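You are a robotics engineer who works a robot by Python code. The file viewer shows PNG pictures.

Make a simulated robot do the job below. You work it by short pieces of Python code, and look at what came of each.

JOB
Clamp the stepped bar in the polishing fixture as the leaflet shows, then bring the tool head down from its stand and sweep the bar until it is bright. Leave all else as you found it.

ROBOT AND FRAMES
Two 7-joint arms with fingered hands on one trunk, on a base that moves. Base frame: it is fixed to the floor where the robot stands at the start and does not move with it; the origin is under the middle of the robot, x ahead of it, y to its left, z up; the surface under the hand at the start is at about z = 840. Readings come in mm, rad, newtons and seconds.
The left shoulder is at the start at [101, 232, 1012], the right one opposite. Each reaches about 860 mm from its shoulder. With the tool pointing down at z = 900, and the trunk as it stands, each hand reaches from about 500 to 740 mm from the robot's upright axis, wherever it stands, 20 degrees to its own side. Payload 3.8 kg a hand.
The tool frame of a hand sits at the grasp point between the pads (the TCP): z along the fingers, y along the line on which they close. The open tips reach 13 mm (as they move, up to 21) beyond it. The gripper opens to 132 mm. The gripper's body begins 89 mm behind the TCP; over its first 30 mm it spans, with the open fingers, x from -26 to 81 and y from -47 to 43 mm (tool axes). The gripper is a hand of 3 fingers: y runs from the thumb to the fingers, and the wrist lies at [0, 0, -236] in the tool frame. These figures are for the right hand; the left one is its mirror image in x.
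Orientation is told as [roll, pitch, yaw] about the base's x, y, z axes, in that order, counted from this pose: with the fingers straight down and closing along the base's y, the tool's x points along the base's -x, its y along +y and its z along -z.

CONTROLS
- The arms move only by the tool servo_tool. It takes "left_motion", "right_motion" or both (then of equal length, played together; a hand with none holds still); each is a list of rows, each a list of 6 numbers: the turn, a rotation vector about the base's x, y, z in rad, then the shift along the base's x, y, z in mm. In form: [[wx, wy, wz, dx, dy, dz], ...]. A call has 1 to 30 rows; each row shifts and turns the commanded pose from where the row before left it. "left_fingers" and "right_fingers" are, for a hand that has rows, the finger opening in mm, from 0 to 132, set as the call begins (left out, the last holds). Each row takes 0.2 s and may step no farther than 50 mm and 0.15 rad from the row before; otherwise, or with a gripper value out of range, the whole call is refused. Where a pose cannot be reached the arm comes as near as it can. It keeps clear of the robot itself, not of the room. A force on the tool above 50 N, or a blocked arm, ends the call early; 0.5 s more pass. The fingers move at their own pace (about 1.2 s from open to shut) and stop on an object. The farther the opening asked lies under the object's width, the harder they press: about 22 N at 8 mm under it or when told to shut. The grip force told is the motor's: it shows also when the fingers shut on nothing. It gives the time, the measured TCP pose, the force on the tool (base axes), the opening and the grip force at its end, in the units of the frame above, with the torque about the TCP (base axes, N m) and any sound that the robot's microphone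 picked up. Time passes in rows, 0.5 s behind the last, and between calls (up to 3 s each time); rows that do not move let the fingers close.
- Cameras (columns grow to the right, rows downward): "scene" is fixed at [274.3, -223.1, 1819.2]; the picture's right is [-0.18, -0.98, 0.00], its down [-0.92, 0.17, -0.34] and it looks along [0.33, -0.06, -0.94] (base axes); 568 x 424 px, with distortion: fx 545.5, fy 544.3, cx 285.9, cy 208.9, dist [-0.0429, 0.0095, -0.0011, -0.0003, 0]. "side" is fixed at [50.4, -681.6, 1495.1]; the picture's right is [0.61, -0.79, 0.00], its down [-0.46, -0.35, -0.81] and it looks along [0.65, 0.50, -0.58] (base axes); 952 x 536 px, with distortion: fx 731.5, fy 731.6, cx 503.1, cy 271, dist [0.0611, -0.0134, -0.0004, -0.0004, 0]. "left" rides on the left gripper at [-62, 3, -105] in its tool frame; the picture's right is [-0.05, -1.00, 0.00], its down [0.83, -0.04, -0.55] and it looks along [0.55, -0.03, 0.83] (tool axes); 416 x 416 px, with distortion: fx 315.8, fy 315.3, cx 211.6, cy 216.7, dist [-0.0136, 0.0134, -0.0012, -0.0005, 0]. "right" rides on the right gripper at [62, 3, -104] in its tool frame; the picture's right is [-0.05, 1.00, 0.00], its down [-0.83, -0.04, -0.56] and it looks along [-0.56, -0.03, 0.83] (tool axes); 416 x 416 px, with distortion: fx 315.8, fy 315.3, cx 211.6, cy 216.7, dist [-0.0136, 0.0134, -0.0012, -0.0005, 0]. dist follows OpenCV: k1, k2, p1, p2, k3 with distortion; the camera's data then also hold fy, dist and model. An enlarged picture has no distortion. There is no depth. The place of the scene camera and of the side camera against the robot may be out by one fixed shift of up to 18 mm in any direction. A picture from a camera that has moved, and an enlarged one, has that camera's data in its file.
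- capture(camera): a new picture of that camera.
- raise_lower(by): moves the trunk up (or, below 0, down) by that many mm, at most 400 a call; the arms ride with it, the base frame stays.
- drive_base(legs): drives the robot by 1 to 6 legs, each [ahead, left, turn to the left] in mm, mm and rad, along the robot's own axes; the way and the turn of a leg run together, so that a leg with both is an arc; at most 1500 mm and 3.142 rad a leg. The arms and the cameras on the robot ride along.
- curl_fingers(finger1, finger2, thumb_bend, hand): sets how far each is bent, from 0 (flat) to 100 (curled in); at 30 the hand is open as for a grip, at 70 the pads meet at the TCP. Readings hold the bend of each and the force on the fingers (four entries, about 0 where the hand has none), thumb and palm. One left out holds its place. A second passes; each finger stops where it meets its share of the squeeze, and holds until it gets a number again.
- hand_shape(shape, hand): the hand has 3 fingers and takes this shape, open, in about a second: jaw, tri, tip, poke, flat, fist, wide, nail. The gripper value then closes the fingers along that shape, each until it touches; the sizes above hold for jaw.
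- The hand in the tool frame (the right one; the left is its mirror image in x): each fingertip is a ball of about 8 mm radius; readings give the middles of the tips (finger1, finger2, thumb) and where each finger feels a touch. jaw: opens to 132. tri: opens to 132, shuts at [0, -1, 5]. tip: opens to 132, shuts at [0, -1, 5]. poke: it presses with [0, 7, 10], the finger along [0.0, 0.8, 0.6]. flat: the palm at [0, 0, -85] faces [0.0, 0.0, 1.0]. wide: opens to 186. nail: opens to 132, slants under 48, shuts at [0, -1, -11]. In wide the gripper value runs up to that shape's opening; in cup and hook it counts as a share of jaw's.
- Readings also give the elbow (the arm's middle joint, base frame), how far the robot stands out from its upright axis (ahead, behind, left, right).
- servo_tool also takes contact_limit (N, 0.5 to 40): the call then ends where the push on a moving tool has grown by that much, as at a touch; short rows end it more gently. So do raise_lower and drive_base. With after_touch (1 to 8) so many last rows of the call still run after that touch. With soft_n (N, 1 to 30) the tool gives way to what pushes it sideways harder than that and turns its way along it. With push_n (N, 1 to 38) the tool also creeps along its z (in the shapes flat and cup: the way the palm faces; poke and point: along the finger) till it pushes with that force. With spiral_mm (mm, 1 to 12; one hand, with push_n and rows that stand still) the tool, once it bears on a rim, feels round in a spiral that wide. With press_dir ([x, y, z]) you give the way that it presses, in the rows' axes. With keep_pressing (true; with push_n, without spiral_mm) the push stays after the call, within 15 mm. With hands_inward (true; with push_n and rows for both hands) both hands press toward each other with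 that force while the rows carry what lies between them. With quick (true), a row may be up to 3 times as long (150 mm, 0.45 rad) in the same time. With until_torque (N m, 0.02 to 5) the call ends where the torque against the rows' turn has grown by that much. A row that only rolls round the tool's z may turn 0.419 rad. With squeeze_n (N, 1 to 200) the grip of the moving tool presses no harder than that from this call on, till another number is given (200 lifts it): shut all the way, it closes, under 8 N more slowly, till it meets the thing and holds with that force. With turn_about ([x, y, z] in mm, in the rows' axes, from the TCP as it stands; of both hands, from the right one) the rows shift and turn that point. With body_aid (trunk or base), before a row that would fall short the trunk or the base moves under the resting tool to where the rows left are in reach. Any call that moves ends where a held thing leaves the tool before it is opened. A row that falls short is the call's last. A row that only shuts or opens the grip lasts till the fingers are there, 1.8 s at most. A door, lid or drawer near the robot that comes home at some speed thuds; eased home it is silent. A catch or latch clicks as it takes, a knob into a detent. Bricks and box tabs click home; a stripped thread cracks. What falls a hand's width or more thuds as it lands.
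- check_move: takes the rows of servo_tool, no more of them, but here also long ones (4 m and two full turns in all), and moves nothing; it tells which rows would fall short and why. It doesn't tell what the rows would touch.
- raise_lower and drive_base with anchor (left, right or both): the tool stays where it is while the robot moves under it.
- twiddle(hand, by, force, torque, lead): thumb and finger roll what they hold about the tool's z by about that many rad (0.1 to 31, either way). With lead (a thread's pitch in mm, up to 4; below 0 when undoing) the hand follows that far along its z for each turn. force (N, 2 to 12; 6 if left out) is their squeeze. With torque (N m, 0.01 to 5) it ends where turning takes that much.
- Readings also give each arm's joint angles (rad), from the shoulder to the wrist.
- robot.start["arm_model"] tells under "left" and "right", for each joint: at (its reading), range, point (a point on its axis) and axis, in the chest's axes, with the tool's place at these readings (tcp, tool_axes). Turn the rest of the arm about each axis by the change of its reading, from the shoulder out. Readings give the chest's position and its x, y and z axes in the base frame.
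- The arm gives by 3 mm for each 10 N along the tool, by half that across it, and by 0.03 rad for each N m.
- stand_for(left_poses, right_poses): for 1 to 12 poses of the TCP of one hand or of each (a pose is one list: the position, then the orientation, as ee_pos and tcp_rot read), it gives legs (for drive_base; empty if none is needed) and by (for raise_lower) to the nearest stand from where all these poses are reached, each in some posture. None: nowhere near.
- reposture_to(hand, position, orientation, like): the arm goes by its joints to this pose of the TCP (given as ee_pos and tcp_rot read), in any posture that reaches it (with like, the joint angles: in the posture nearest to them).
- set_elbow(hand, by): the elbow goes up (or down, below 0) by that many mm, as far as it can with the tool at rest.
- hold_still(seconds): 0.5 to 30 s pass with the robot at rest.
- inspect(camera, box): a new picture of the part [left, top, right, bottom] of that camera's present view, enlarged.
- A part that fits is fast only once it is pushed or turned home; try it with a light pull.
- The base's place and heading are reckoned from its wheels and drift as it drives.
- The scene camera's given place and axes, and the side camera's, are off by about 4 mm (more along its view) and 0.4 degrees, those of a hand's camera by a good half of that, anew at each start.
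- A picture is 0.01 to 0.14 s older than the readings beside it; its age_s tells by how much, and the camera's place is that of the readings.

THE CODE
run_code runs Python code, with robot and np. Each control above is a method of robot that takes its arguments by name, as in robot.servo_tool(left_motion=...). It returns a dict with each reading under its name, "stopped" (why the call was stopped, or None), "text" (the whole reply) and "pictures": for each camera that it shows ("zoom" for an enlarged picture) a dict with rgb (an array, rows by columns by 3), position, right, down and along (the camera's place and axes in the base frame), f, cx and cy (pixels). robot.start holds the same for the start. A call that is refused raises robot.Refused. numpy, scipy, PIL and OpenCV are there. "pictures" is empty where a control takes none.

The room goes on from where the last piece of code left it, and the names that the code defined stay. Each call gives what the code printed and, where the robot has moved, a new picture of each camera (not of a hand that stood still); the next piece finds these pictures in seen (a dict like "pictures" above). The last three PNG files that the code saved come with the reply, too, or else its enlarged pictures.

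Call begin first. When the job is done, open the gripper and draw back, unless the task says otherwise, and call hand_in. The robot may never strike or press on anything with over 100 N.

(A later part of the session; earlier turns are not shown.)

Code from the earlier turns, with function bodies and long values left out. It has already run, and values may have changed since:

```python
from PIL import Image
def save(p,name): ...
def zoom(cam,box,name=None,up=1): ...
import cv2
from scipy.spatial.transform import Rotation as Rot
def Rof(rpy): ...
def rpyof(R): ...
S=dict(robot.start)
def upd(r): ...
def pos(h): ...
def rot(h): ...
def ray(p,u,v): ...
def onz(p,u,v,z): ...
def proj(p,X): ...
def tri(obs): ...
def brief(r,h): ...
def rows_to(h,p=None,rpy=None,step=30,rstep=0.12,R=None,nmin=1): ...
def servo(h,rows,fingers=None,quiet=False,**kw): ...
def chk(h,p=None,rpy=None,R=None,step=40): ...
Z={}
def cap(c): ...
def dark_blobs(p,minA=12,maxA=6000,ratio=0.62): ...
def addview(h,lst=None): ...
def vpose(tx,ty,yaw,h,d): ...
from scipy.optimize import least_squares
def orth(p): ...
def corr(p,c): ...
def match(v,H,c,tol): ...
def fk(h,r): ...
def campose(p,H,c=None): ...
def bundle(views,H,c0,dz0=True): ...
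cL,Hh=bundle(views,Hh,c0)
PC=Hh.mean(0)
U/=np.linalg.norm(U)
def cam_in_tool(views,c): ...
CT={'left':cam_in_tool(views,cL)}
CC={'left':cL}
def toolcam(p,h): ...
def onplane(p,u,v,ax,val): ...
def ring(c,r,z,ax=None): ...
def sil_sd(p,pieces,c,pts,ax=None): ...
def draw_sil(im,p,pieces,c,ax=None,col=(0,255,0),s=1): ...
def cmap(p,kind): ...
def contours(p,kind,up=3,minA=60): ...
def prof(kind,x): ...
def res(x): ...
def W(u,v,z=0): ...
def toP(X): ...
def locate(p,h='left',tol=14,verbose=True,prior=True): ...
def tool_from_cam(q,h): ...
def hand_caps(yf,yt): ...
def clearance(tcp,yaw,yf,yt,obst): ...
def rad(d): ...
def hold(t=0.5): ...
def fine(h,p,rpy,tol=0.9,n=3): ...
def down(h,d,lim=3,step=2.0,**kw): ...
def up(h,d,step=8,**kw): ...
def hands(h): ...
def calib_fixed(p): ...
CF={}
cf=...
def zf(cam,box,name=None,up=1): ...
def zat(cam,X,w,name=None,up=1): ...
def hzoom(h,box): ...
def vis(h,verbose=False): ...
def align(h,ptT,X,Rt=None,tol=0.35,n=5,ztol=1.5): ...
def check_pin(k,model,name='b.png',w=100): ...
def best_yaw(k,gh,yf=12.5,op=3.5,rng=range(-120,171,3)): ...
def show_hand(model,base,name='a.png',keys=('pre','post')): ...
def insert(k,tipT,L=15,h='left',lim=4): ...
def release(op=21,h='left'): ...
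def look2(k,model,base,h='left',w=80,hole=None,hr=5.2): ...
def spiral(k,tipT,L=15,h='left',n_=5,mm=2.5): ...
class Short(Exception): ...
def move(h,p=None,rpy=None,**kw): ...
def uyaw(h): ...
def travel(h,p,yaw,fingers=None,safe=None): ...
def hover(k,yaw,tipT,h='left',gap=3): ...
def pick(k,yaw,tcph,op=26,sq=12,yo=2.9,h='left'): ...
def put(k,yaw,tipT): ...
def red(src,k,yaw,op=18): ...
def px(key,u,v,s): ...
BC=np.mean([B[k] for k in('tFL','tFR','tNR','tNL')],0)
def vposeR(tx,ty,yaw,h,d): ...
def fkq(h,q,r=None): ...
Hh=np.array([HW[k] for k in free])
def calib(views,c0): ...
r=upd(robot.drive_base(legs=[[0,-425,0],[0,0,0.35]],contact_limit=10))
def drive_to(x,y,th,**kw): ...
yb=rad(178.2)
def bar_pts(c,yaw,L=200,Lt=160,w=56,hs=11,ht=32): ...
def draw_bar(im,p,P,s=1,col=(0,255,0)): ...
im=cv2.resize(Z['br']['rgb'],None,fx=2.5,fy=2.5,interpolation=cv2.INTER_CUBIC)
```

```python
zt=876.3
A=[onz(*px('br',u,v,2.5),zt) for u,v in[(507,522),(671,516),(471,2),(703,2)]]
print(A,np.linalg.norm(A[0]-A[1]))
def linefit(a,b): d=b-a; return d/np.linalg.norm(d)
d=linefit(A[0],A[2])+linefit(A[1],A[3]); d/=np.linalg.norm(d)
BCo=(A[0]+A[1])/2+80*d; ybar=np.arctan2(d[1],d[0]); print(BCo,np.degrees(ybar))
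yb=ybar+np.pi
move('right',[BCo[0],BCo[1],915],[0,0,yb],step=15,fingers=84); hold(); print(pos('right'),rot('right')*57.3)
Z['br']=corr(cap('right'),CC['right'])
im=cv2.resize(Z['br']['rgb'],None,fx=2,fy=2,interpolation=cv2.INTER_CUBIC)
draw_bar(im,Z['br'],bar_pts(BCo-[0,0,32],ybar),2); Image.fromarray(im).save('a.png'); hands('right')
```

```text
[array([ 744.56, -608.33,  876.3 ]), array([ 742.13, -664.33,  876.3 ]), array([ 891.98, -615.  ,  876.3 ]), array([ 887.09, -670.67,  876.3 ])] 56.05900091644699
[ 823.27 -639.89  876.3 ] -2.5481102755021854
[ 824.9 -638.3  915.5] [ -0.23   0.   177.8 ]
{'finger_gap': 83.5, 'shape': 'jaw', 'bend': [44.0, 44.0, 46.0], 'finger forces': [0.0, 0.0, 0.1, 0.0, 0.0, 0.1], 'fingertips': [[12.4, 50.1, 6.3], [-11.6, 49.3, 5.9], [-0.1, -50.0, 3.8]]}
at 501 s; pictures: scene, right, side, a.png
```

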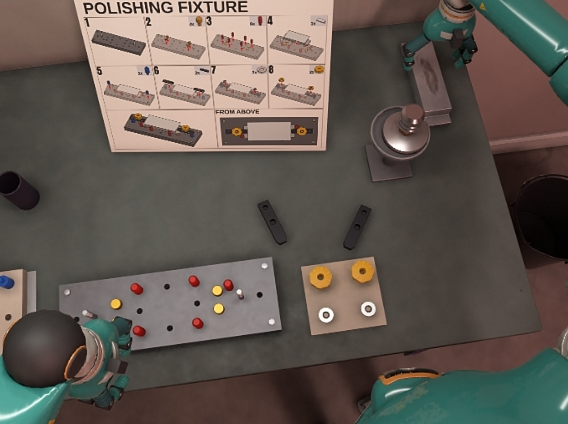

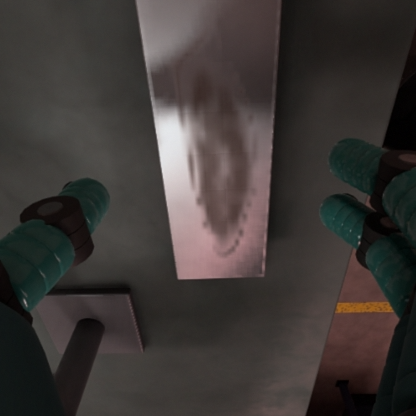

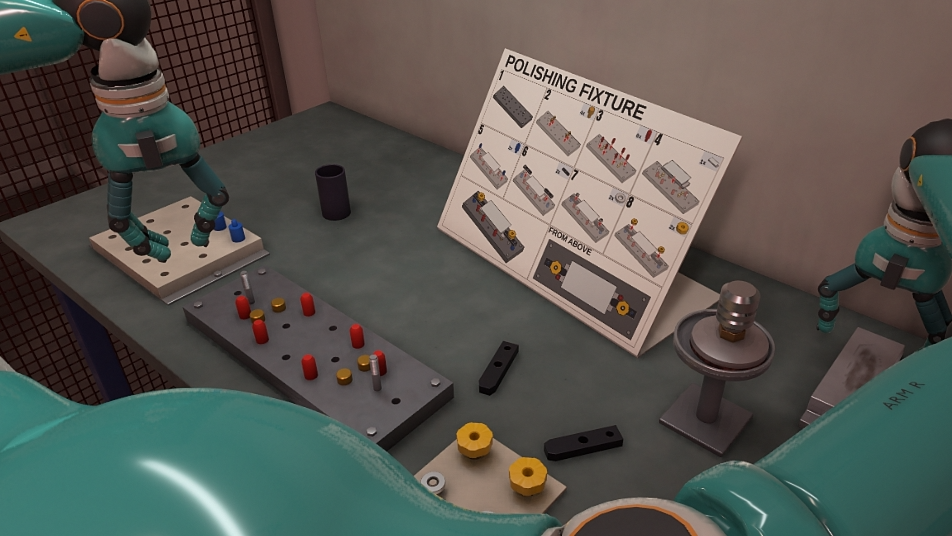

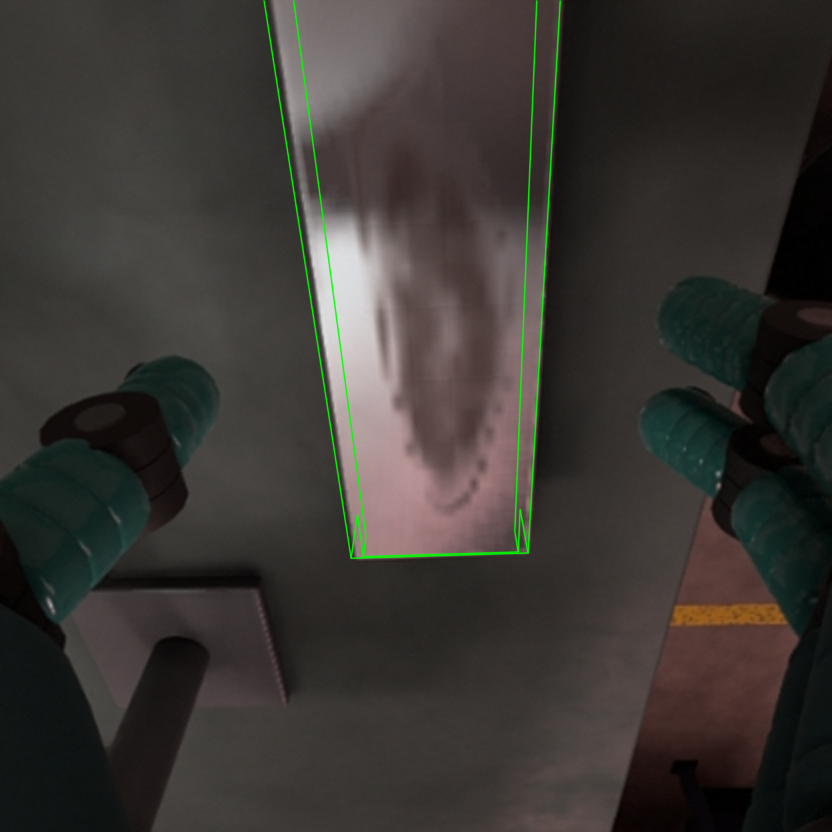

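```python
e=BCo-pos('right')+[0,-0.8,0]
servo('right',[[0,0,0,e[0]/2,e[1]/2,-8]]*2+[[0]*6],quiet=True)
down('right',pos('right')[2]-866,lim=4,step=2.5,quiet=True); hold(); brief(S,'right')
servo('right',[[0]*6],fingers=0,squeeze_n=200,quiet=True)
servo('right',[[0]*6]*5); hands('right')
servo('right',[[0,0,0,0,0,2]]*8+[[0]*6]*3); hands('right')
```

```text
[right] t=505.7 pos=[ 823.  -641.1  866. ] rot=[ -0.2   0.  177.8] F=[0.8, 0.0, -0.7] T=[-0.02, 0.01, 0.02] gap=83.5 gf=0.0 | left_mean force: [-0.55, 0.15, 0.31] / right_mean force: [0.0, 0.11, 0.35]
[right] t=509.3 pos=[ 823.4 -641.5  866.6] rot=[  0.    0.  177.8] F=[-0.6, -2.9, 0.2] T=[-0.09, 0.01, -0.04] gap=49.3 gf=21.9 | left_mean force: [-0.15, 0.18, 0.22] / right_mean force: [-0.89, -1.85, 0.18] / right_touch: [[11.8, 22.4, 5.4], [-12.0, 21.8, 5.5], [0.6, -34.8, 4.2]] / right joints allow a turn about the tool's z of: [4.014, -1.92]
{'finger_gap': 49.3, 'shape': 'jaw', 'bend': [58.0, 58.0, 51.0], 'finger forces': [11.1, 11.0, 0.0, 0.0, 20.0, 0.0], 'fingertips': [[12.4, 27.9, 4.9], [-12.1, 27.8, 5.4], [0.2, -40.1, 3.7]], 'touch': [[11.8, 22.4, 5.4], [-12.0, 21.8, 5.5], [0.6, -34.8, 4.2]]}
[right] t=512.2 pos=[ 823.  -641.   880.8] rot=[ -0.2  -0.1 177.7] F=[-0.4, 0.2, -8.5] T=[-0.06, -0.02, 0.0] gap=49.2 gf=21.6 | left_mean force: [0.07, 0.04, -0.07] / right_mean force: [-0.23, 0.05, -8.67] / right_touch: [[11.3, 21.7, 4.6], [-11.6, 22.0, 5.0], [0.0, -34.7, 3.1]] / right joints allow a turn about the tool's z of: [4.014, -1.92]
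{'finger_gap': 49.2, 'shape': 'jaw', 'bend': [58.0, 58.0, 51.0], 'finger forces': [10.4, 10.2, 0.0, 0.0, 20.6, 0.0], 'fingertips': [[12.6, 26.4, 5.2], [-12.2, 26.1, 5.7], [0.2, -40.1, 3.7]], 'touch': [[11.3, 21.7, 4.6], [-11.6, 22.0, 5.0], [0.0, -34.7, 3.1]]}
at 512 s; pictures: scene, right, side
```

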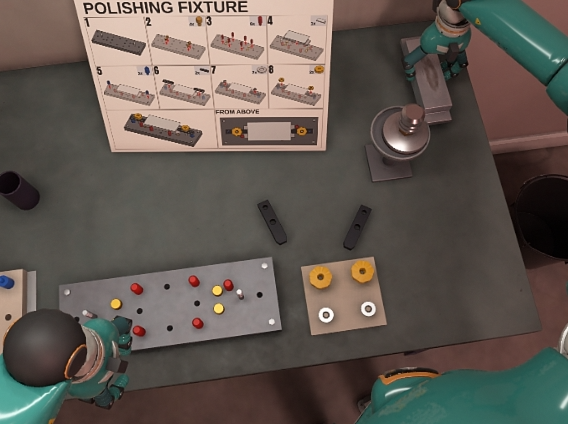

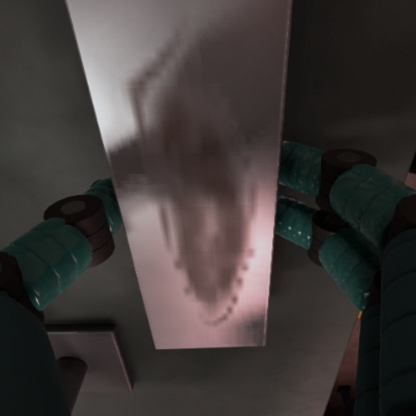

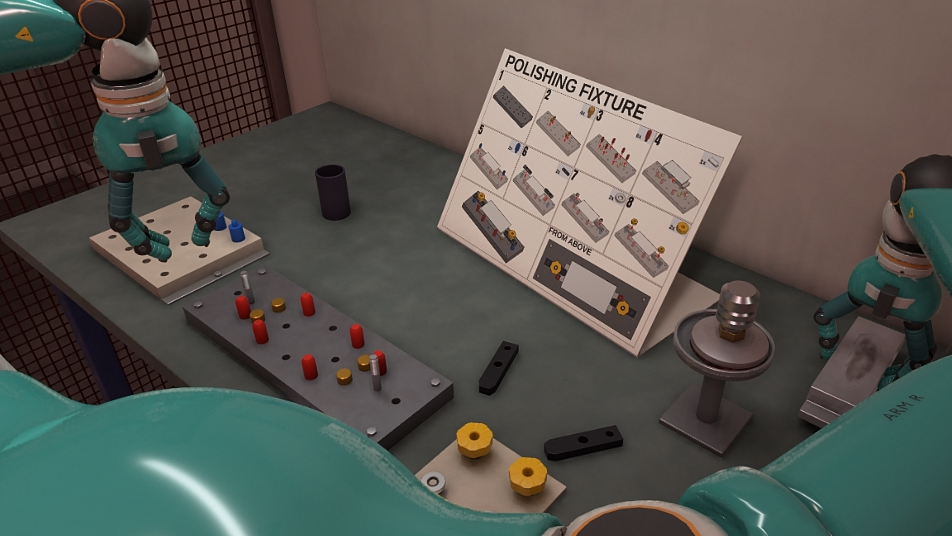

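```python
move('right',[815,-670,915],[0,0,yb],step=12,settle=0)
move('right',[520,-665,960],[0,0,yb],step=20,settle=0)
move('right',[480,-600,990],[0,0,rad(106)],step=20,rstep=0.1); brief(S,'right'); print(S['right_joint angles'])
```

```text
[right] t=521.1 pos=[ 479.4 -600.   990.7] rot=[  0.1  -0.2 106.1] F=[0.6, -0.8, -8.4] T=[-0.04, 0.03, -0.02] gap=49.2 gf=22.0 | left_mean force: [0.09, -0.07, 0.13] / right_mean force: [-0.24, -0.01, -9.1] / right_touch: [[12.4, 22.1, 5.0], [-11.9, 22.7, 4.9], [0.4, -33.5, 4.3]] / right joints allow a turn about the tool's z of: [1.745, -4.014]
[1.822, 1.843, -1.101, 2.48, -1.152, 1.541, 1.134]
at 521 s; pictures: scene, right, side
```

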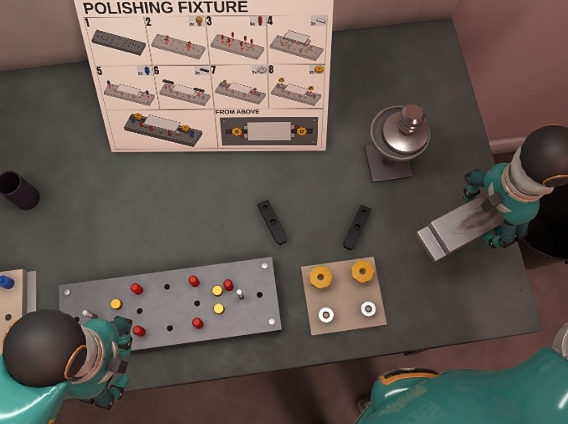

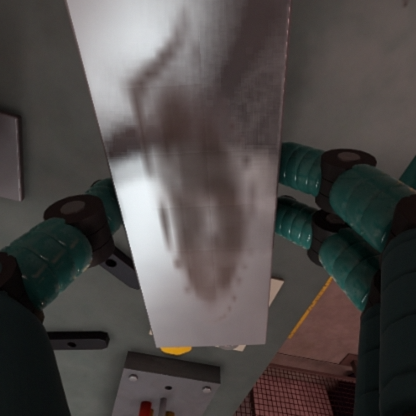

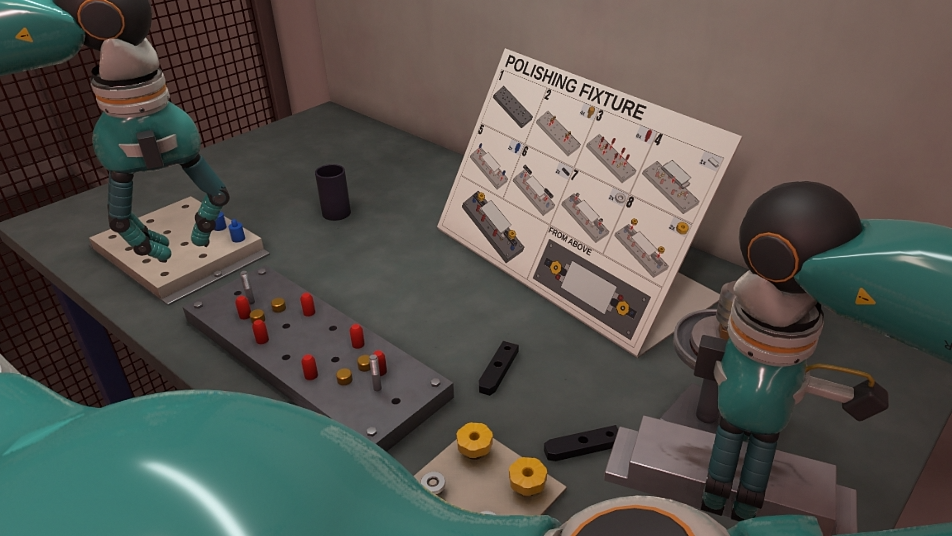

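```python
drive_to(20,-431,0.0,contact_limit=10)
drive_to(25,-110,0.0,contact_limit=10); brief(S,'right')
```

```text
None [21.2, -425.6, 0.006] [328.6, -712.8, 989.7] [399.8, -129.6, 1059.0] [47.9, -428.9, 1117.4]
None [21.0, -103.0, 0.006] [330.9, -387.0, 988.5] [403.8, 196.8, 1059.2] [52.6, -103.3, 1119.0]
[right] t=532.9 pos=[ 330.9 -387.   988.5] rot=[-0.1 -0.2 87.5] F=[0.7, 1.3, -8.7] T=[-0.05, 0.05, -0.01] gap=49.4 gf=22.4 | right_touch: [[12.0, 23.2, 4.9], [-12.3, 20.8, 6.1], [0.0, -35.6, 3.7]]
at 533 s; pictures: scene, right, left, side
```

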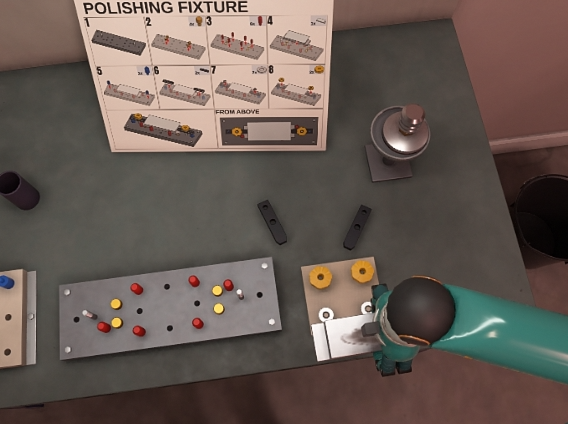

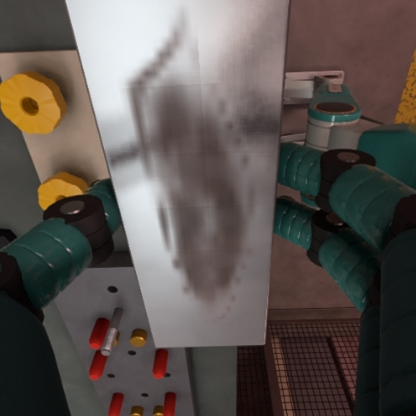

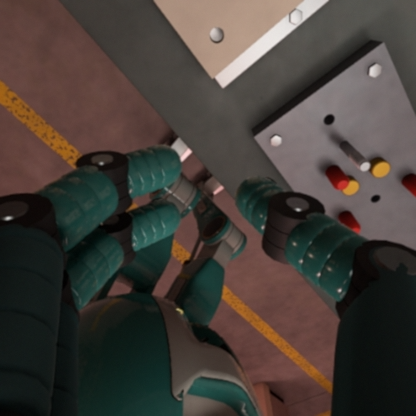

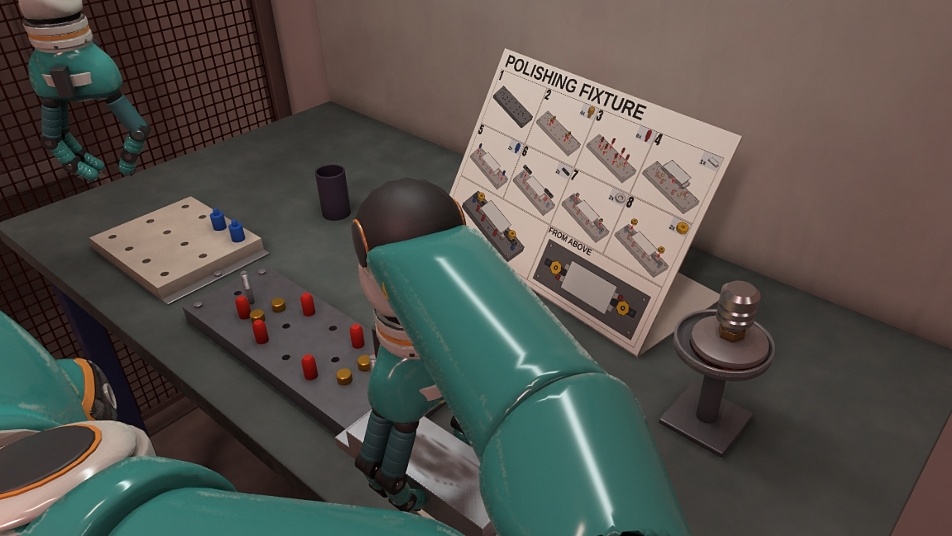

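```python
OD={'R':np.eye(3),'t':np.zeros(3)}
RAW={}
def conv():
    for h in('left','right'):
        S[h+'_ee_pos']=OD['R']@np.array(RAW[h+'_ee_pos'])+OD['t']
        S[h+'_tcp_rot']=rpyof(OD['R']@Rof(RAW[h+'_tcp_rot']))
def upd(r):
    for k,v in r.items():
        if k!='pictures': S[k]=v; RAW[k]=v
    conv()
    for h in('left','right'):
        if h+'_ee_pos' in r: r[h+'_ee_pos']=S[h+'_ee_pos']; r[h+'_tcp_rot']=S[h+'_tcp_rot']
    return r
def toodo(rows): return [list(map(float,np.r_[OD['R'].T@np.array(x[:3],float),OD['R'].T@np.array(x[3:],float)])) for x in rows]
def servo(h,rows,fingers=None,quiet=False,**kw):
    a={h+'_motion':toodo(rows)}
    if fingers is not None: a[h+'_fingers']=fingers
    r=upd(robot.servo_tool(**a,**kw))
    if not quiet or r.get('stopped'): brief(r,h)
    return r
def pw(p):
    q=dict(p); q['position']=OD['R']@np.array(p['position'])+OD['t']
    for k in('right','down','along'): q[k]=OD['R']@np.array(p[k])
    return q
def cap(c):
    p=robot.capture(camera=c)['pictures'][c]
    return pw(p) if c in('left','right') else cf(p,CF[c])
def hzoom(h,box):
    full=cap(h); z=pw(zoom(h,box)); t=dict(z); t['position']=CT[h][0]; t['right'],t['down'],t['along']=CT[h][1].T
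    return full,z,t,None
def brief(r,h):
    t=r.get('text','')
    s=f"[{h}] t={r.get('time')} pos={np.round(r[h+'_ee_pos'],1)} rot={np.round(np.array(r[h+'_tcp_rot'])*57.2958,1)} F={r[h+'_ft_force']} T={r[h+'_wrist_torque']} gap={r[h+'_finger_gap']} gf={r[h+'_grasp_force']}"
    known=set(robot.start.keys())|{('right' if h=='left' else 'left')+'_mean force'}
    extra=[l[:200] for l in t.split('\n') if l.split(':')[0] not in known and l.strip() and 'joints allow' not in l]
    if extra: s+=' | '+' / '.join(extra)
    print(s)
def register(views,tol=45):
    ms=[match(v,Hh,CC[v['h']],tol) for v in views]; print([len(m) for m in ms]); n=len(views)
    def T(p,x):
        R=Rot.from_euler('z',x[0]).as_matrix(); q=dict(p); q['position']=R@(np.array(p['position'])-PC)+PC+x[1:4]
        for k in('right','down','along'): q[k]=R@np.array(p[k])
        return q
    def res(x):
        e=x[4:].reshape(n,6); o=[]
        for v,m,ei in zip(views,ms,e):
            pr=proj(corr(corr(T(v['p'],x),CC[v['h']]),ei),Hh); o+=[(pr[i]-uv)/0.12 for i,uv in m]
        return np.r_[np.ravel(o),x[3]/0.5,(e[:,:3]/0.0015).ravel(),(e[:,3:]/0.8).ravel()]
    s=least_squares(res,np.zeros(4+6*n),x_scale='jac'); x=s.x
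    print('rms',np.sqrt(np.mean(s.fun[:-6*n-1]**2))*.12,'yaw',x[0]*57.3,'shift',x[1:4],np.abs(x[4:].reshape(n,6)[:,3:]).max())
    return x
def apply_reg(x):
    R=Rot.from_euler('z',x[0]).as_matrix(); OD['t']=R@(OD['t']-PC)+PC+x[1:4]; OD['R']=R@OD['R']; conv()
hold()
vs=[]
for p_,yw in [([465,90,1020],87),([470,20,1020],87),([520,0,1020],40)]:
    move('left',p_,[0,0,rad(yw)],fingers=110); hold(); addview('left',vs)
xr=register(vs)
```

```text
[4, 4, 6]
rms 0.0386112601277165 yaw 0.6559444984776548 shift [-1.82 10.    0.2 ] 0.7171047787152761
at 542 s; pictures: scene, left, side
```

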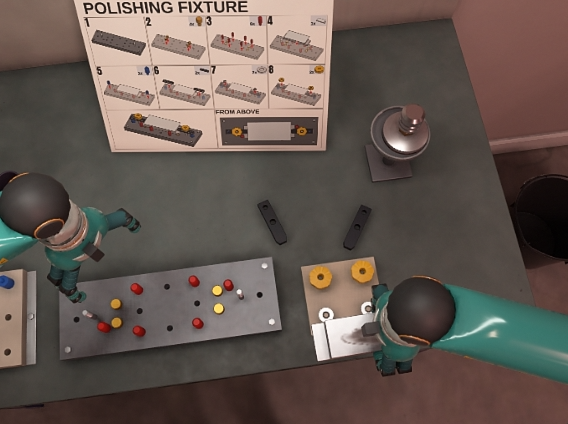

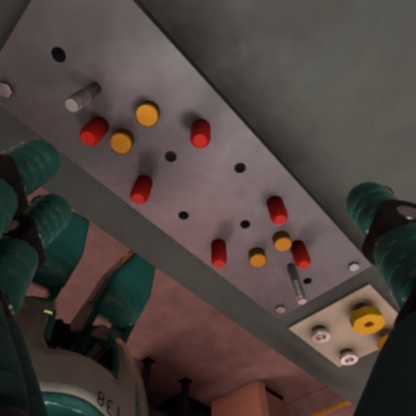

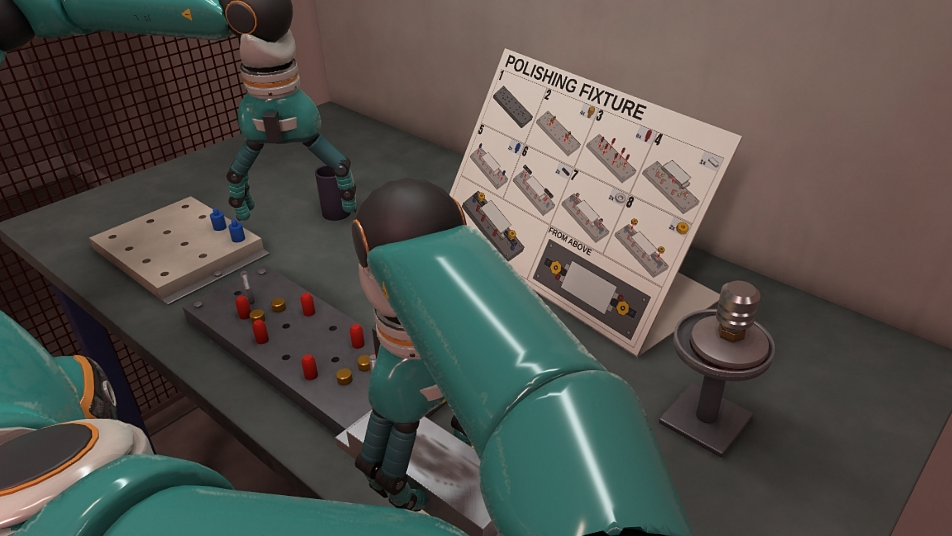

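```python
apply_reg(xr)
move('left',[475,190,990],[0,0,rad(87)])
p=cap('right'); t=toolcam(p,'right')
Image.fromarray(cv2.resize(p['rgb'],None,fx=2.5,fy=2.5,interpolation=cv2.INTER_CUBIC)).save('a.png'); Z['bh']=t
```

```text
at 544 s; pictures: scene, left, side, a.png
```

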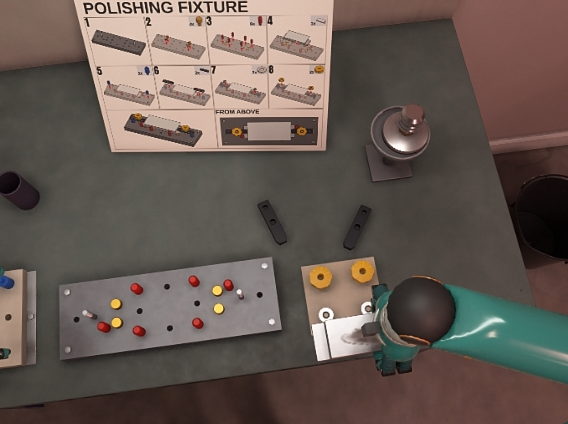

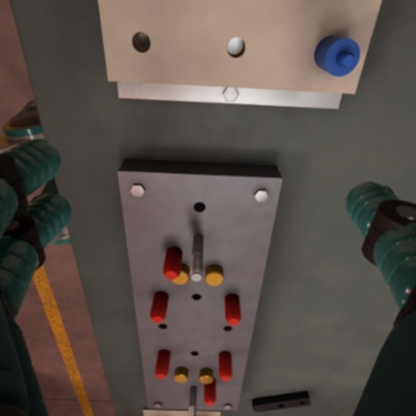

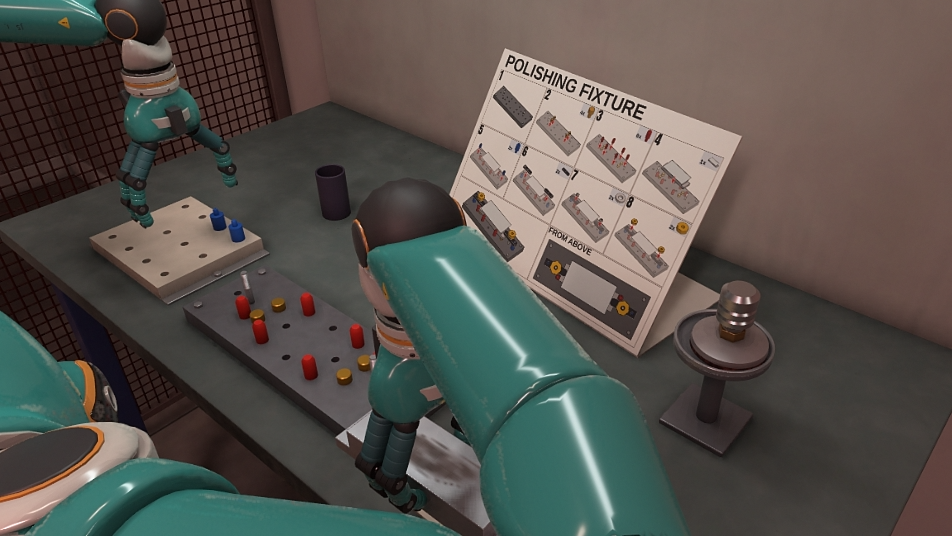

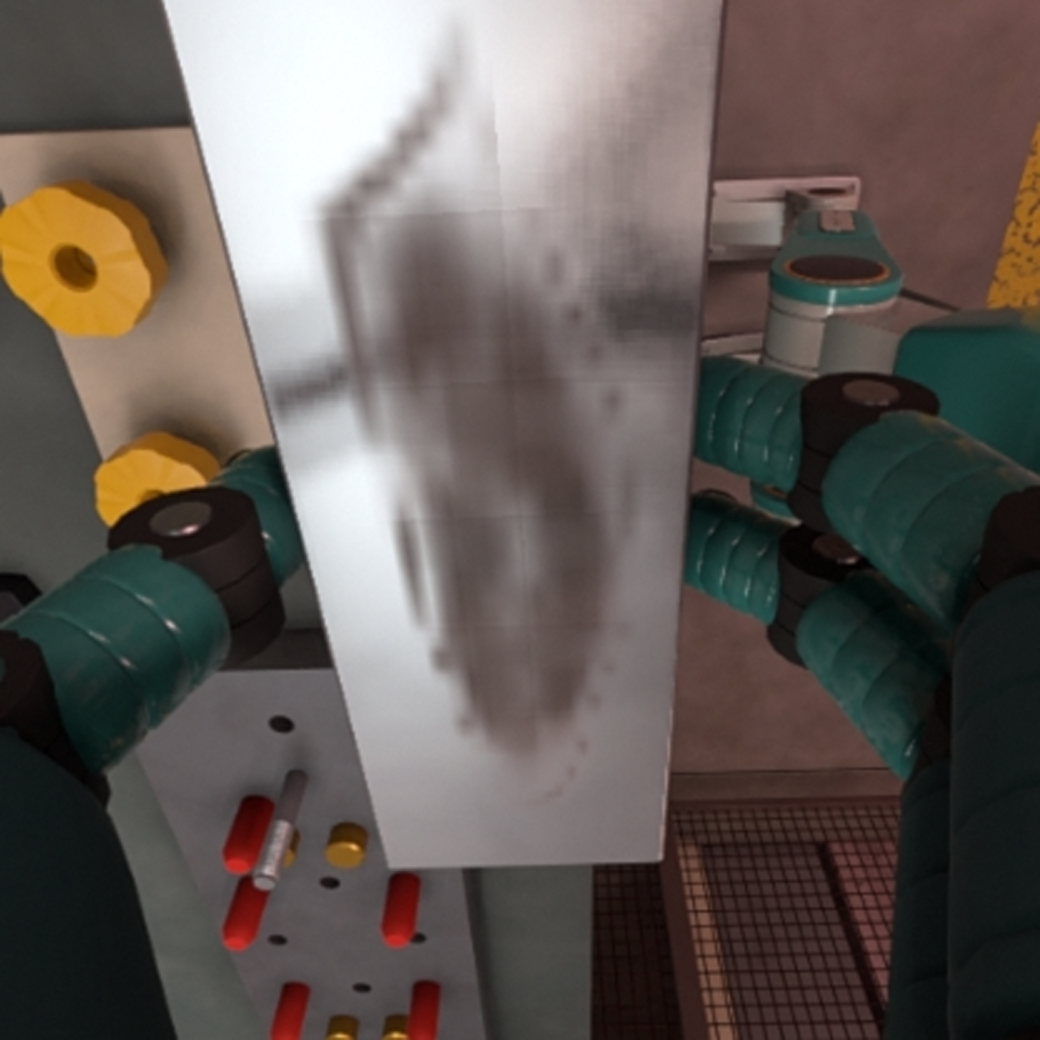

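```python
def bar_local(L=200,Lt=160,w=56,hs=12,ht=32): return bar_pts(np.zeros(3),0,L,Lt,w,hs,ht)
def fitbar(t,cL_,cR_,eL,eR,s=2.5):
    f=lambda a:(np.array(a,float)+.5)/s-.5
    def mk(x): return x[:3],Rot.from_rotvec(x[3:]).as_matrix()@np.diag([-1.,1,-1])   # bar frame in tool frame
    def res(x):
        c,Rb=mk(x); P=lambda a:proj(t,c+Rb@np.array(a,float))
        o=[P([80,-28,32])-f(cL_),P([80,28,32])-f(cR_)]; l=[]
        for sg,e in((-1,eL),(1,eR)):
            a,b=P([80,28*sg,32]),P([-40,28*sg,32]); d=(b-a)/np.linalg.norm(b-a); q=f(e)-a; l.append(d[0]*q[1]-d[1]*q[0])
        return np.r_[np.ravel(o)/0.4,np.array(l)/0.4,x[3]/0.02,x[4]/0.05]
    s_=least_squares(res,[0,-6,22,0,0,0]); print(s_.x[:3],s_.x[3:]*57.3,s_.fun); return mk(s_.x)
bc,bR=fitbar(Z['bh'],(387,868),(663,861),(163,0),(727,0))
yP=np.arctan2(-U[1],-U[0]); RP_=Rot.from_euler('z',yP).as_matrix(); print(np.degrees(yP))
Rt=RP_@bR.T; print(rpyof(Rt)*57.3)
def bar_tcp(z): return PC+[0,0,z]-Rt@bc
move('right',[430,-300,1000],R=Rt,step=20,settle=0)
move('right',bar_tcp(75),R=Rt,step=20); move('right',bar_tcp(40),R=Rt,step=10); hold(); brief(S,'right')
def barview(name='a.png'):
    ql,n=locate(cap('left')); P=pos('right')+(bar_local()@bR.T+bc)@Rof(rot('right')).T
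    im=cv2.resize(ql['rgb'],None,fx=2.2,fy=2.2,interpolation=cv2.INTER_CUBIC); draw_bar(im,ql,P,2.2); Image.fromarray(im).save(name)
    zs=zat('scene',PC+[0,0,40],200); im=cv2.resize(zs['rgb'],None,fx=2,fy=2,interpolation=cv2.INTER_CUBIC); draw_bar(im,zs,P,2); Image.fromarray(im).save('b.png')
    Z['ql']=ql; Z['zs']=zs; print('bar at',toP(pos('right')+Rof(rot('right'))@bc))
barview()
```

```text
[-1.58 -6.06 23.41] [-0.08  0.6   0.21] [-0.01  0.02  0.01 -0.01 -0.01  0.   -0.07  0.21]
87.18611569916791
[-0.08 -0.6  87.4 ]
[right] t=552.5 pos=[451.6 -49.5 934.1] rot=[-0.1 -0.6 87.1] F=[-0.5, 0.4, -8.5] T=[0.0, 0.04, 0.05] gap=49.4 gf=21.6 | right_mean force: [0.04, -0.28, -8.27] / right_touch: [[11.9, 20.9, 4.6], [-12.0, 20.5, 5.0], [0.5, -35.1, 4.0]]
few holes 1
bar at [ 0.28 -0.04 44.07]
at 553 s; pictures: scene, right, side, a.png, b.png
```

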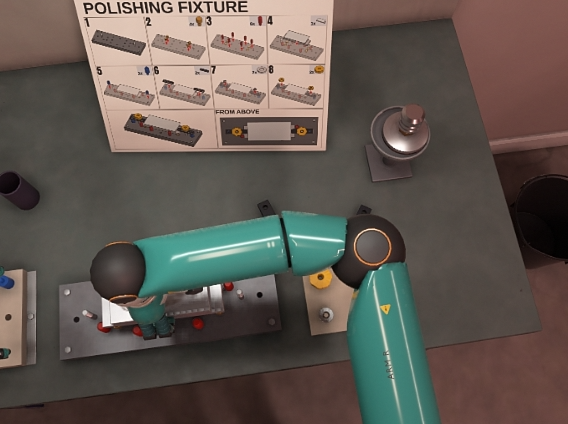

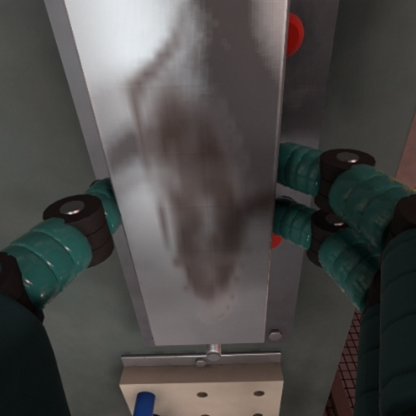

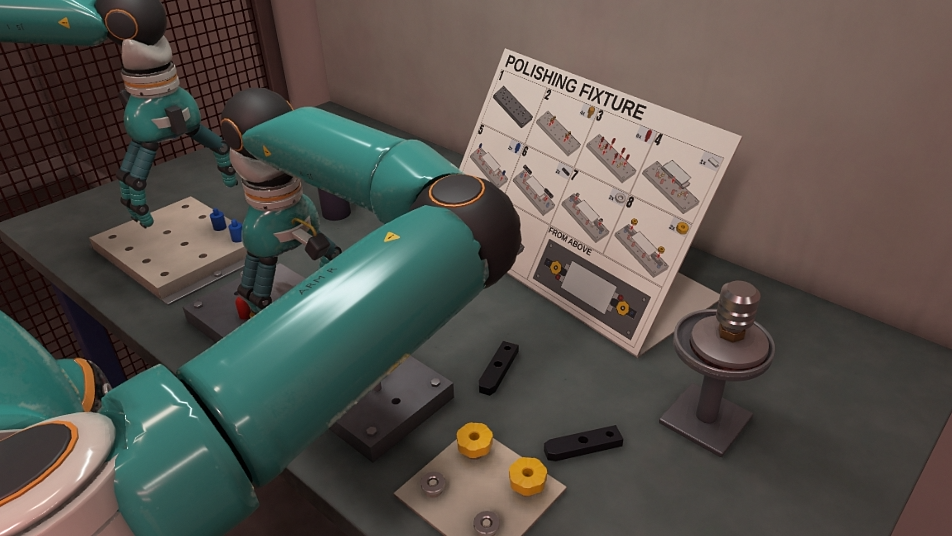

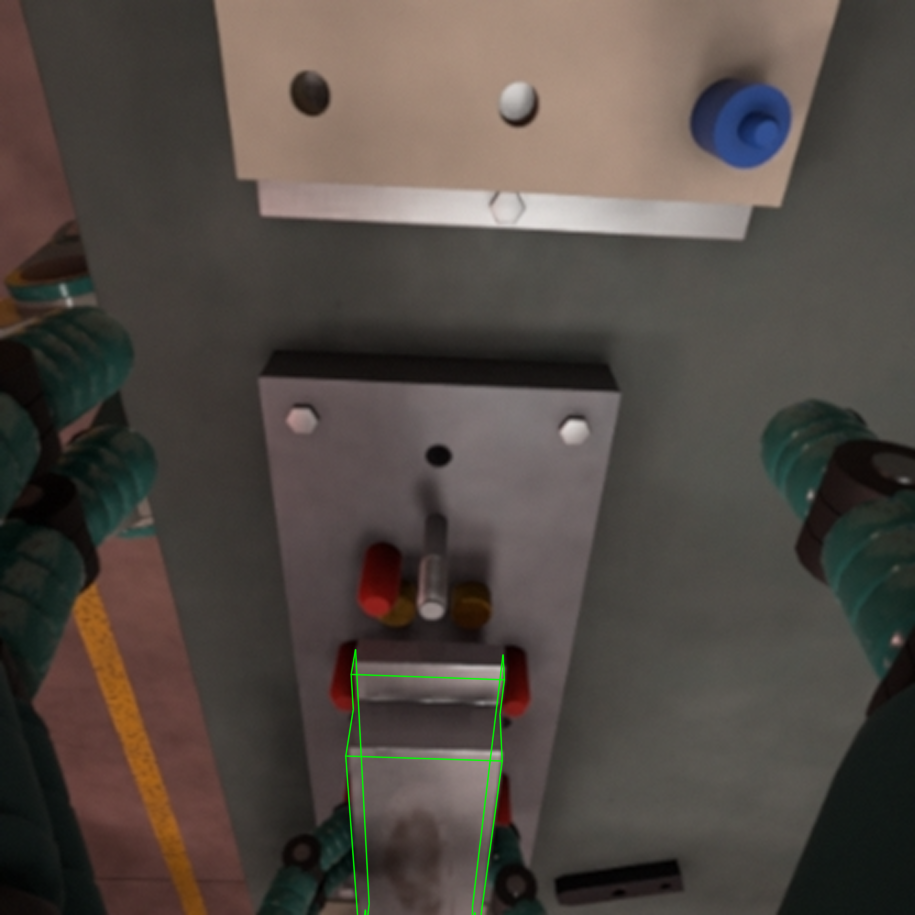

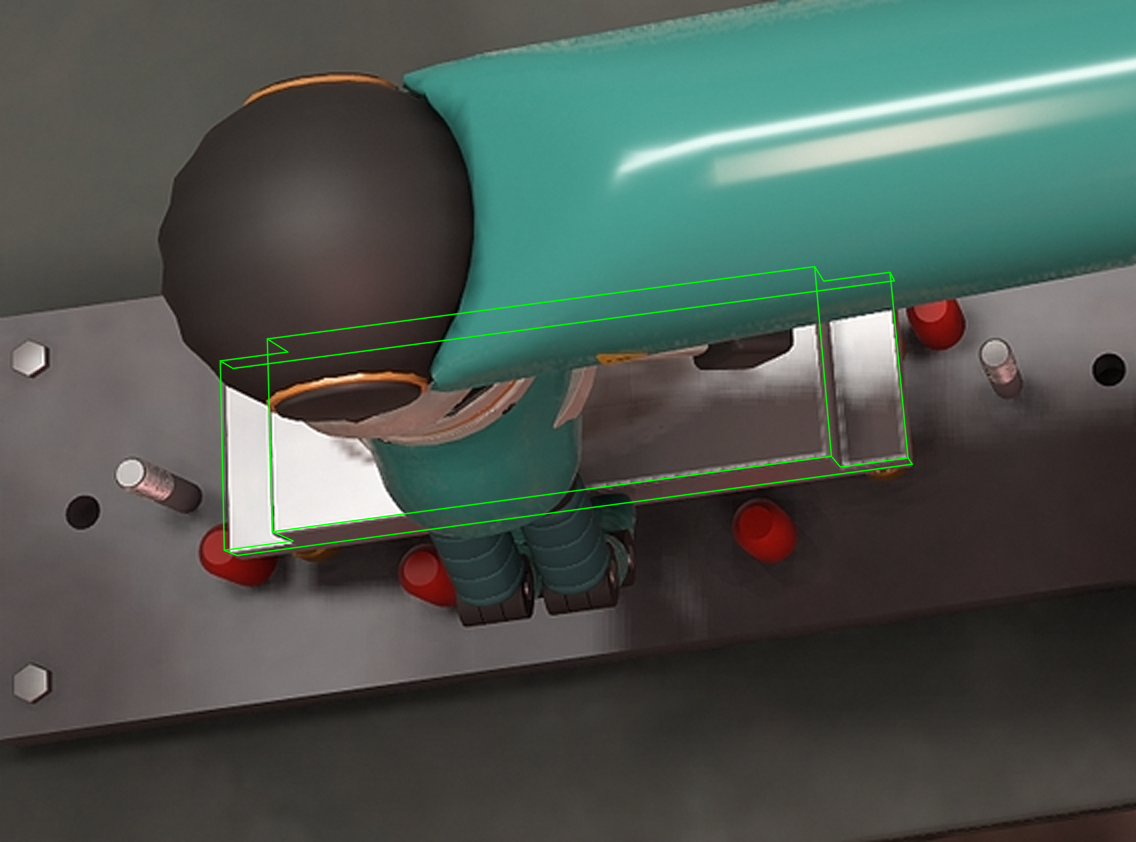

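```python
down('right',10,lim=4,step=2,quiet=True); hold(); print('bar at',toP(pos('right')+Rof(rot('right'))@bc))
r=down('right',27,lim=5,step=1); hold(); brief(S,'right')
barview()
```

```text
bar at [-0.3  -0.48 31.47]
[right] t=559.0 pos=[451.6 -49.4 904.3] rot=[-0.2 -0.6 87.1] F=[-0.6, -0.9, -7.9] T=[0.0, 0.03, 0.01] gap=50.0 gf=21.5 | right_touch: [[12.1, 20.4, 5.0], [-11.4, 21.0, 4.8], [-0.4, -35.4, 3.4]] / stopped in row 21 (right hand): the force on the tool changed by as much as was asked; the commanded pose now lies on the row's line, as far along as the tool got
[right] t=559.5 pos=[451.8 -49.2 904.3] rot=[-0.2 -0.6 87.1] F=[-0.5, -0.4, -7.6] T=[0.01, 0.02, 0.01] gap=50.0 gf=22.2 | right_mean force: [-0.13, -0.38, -7.6] / right_touch: [[11.4, 20.5, 5.0], [-12.1, 20.5, 5.0], [-0.3, -34.4, 4.2]]
few holes 1
bar at [ 0.06  0.17 14.28]
at 560 s; pictures: scene, right, side, a.png, b.png
```

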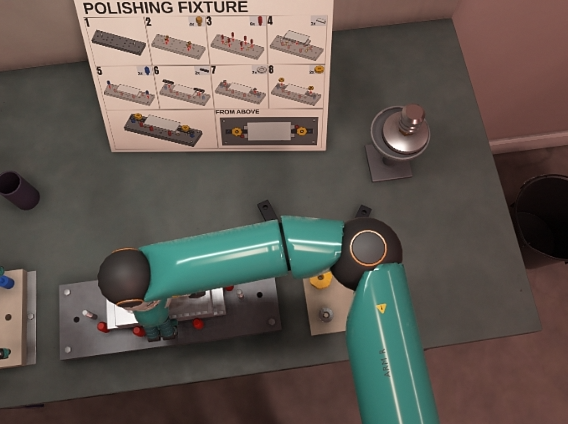

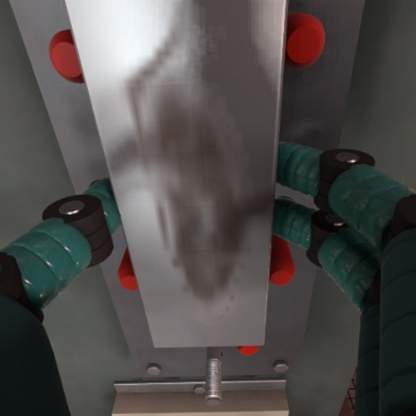

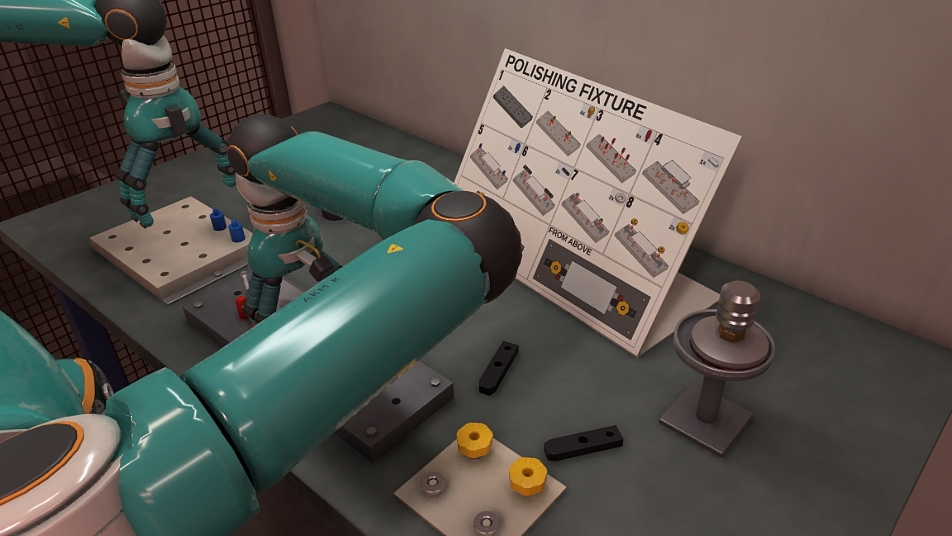

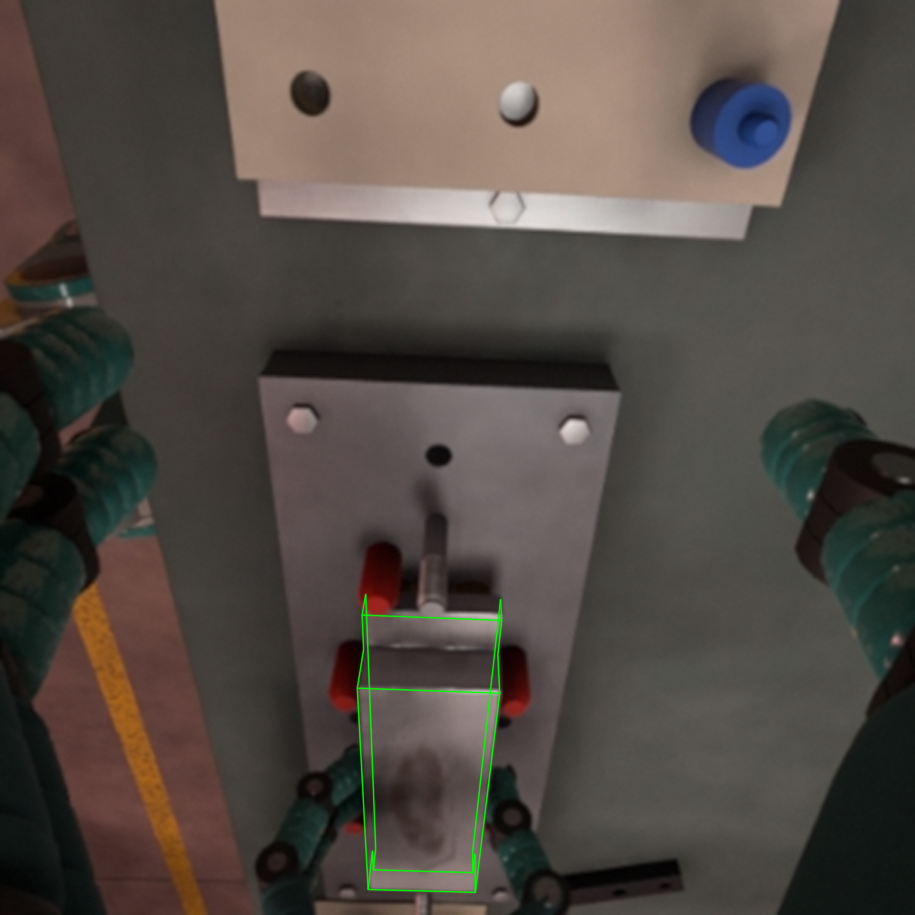

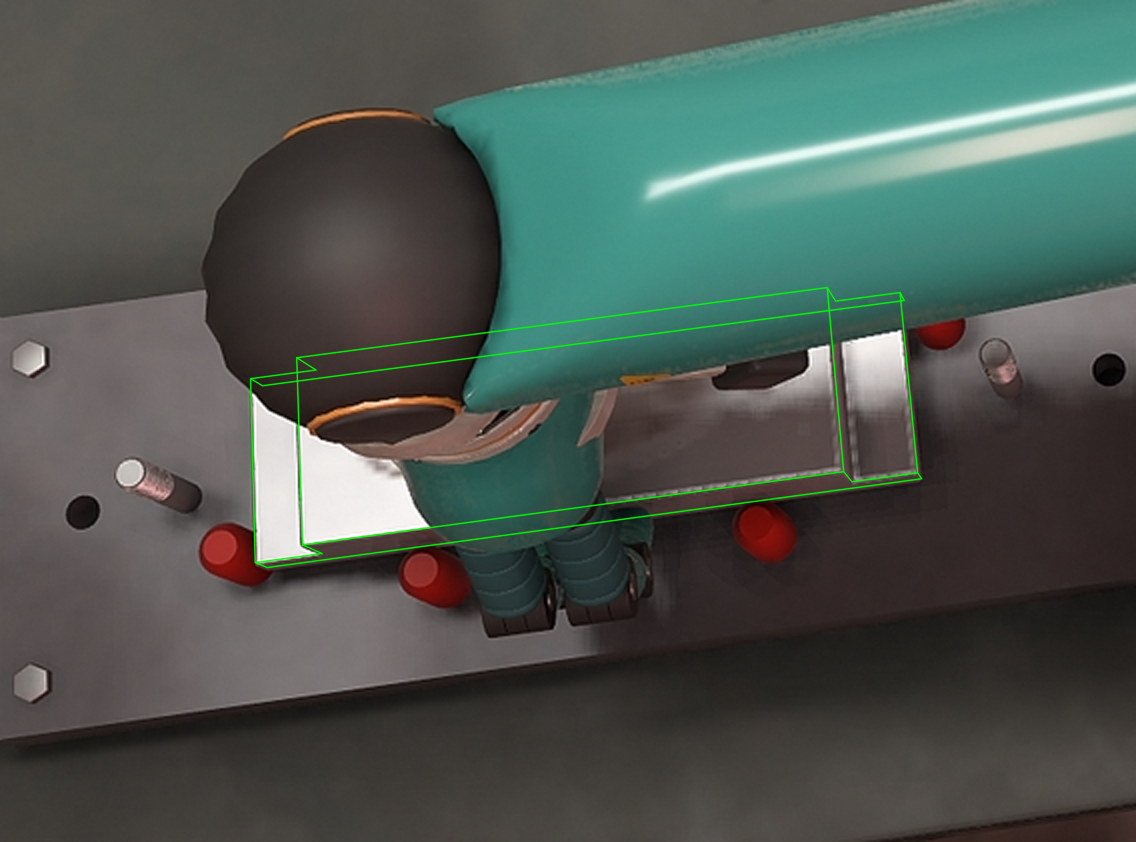

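```python
for i in range(5):
    r=servo('right',[[0,0,0,0,0,-1.2]]+[[0]*6]*3,quiet=True); f=r['right_mean force']; print(f,toP(pos('right')+Rof(rot('right'))@bc))
    if f[2]>0: break
if f[2]>-1.5:
    servo('right',[[0]*6]*4,fingers=80)
    up('right',90,step=10,quiet=True)
    move('right',[430,-300,1040],[0,0,rad(120)])
    Z['f1']=zat('scene',PC+[0,0,30],230); im=cv2.resize(Z['f1']['rgb'],None,fx=2,fy=2,interpolation=cv2.INTER_CUBIC); draw_bar(im,Z['f1'],bar_pts(PC+[0,0,12],yP,hs=10),2); Image.fromarray(im).save('b.png')
    ql=corr(cap('left'),cL); im=cv2.resize(ql['rgb'],None,fx=2.2,fy=2.2,interpolation=cv2.INTER_CUBIC); draw_bar(im,ql,bar_pts(PC+[0,0,12],yP,hs=10),2.2); Image.fromarray(im).save('a.png')
```

```text
[-0.85, -0.47, -3.96] [-0.08  0.16 14.08]
[0.0, 1.91, -0.76] [ 0.12  0.22 13.89]
[0.11, 1.18, 2.16] [ 0.12  0.22 13.19]
[right] t=565.2 pos=[450.9 -49.5 903.1] rot=[-0.3 -0.6 87.1] F=[0.2, 0.0, 0.8] T=[-0.03, -0.02, -0.01] gap=79.7 gf=0.1 | right_mean force: [-0.08, -0.16, -1.15]
at 571 s; pictures: scene, right, side, b.png, a.png
```

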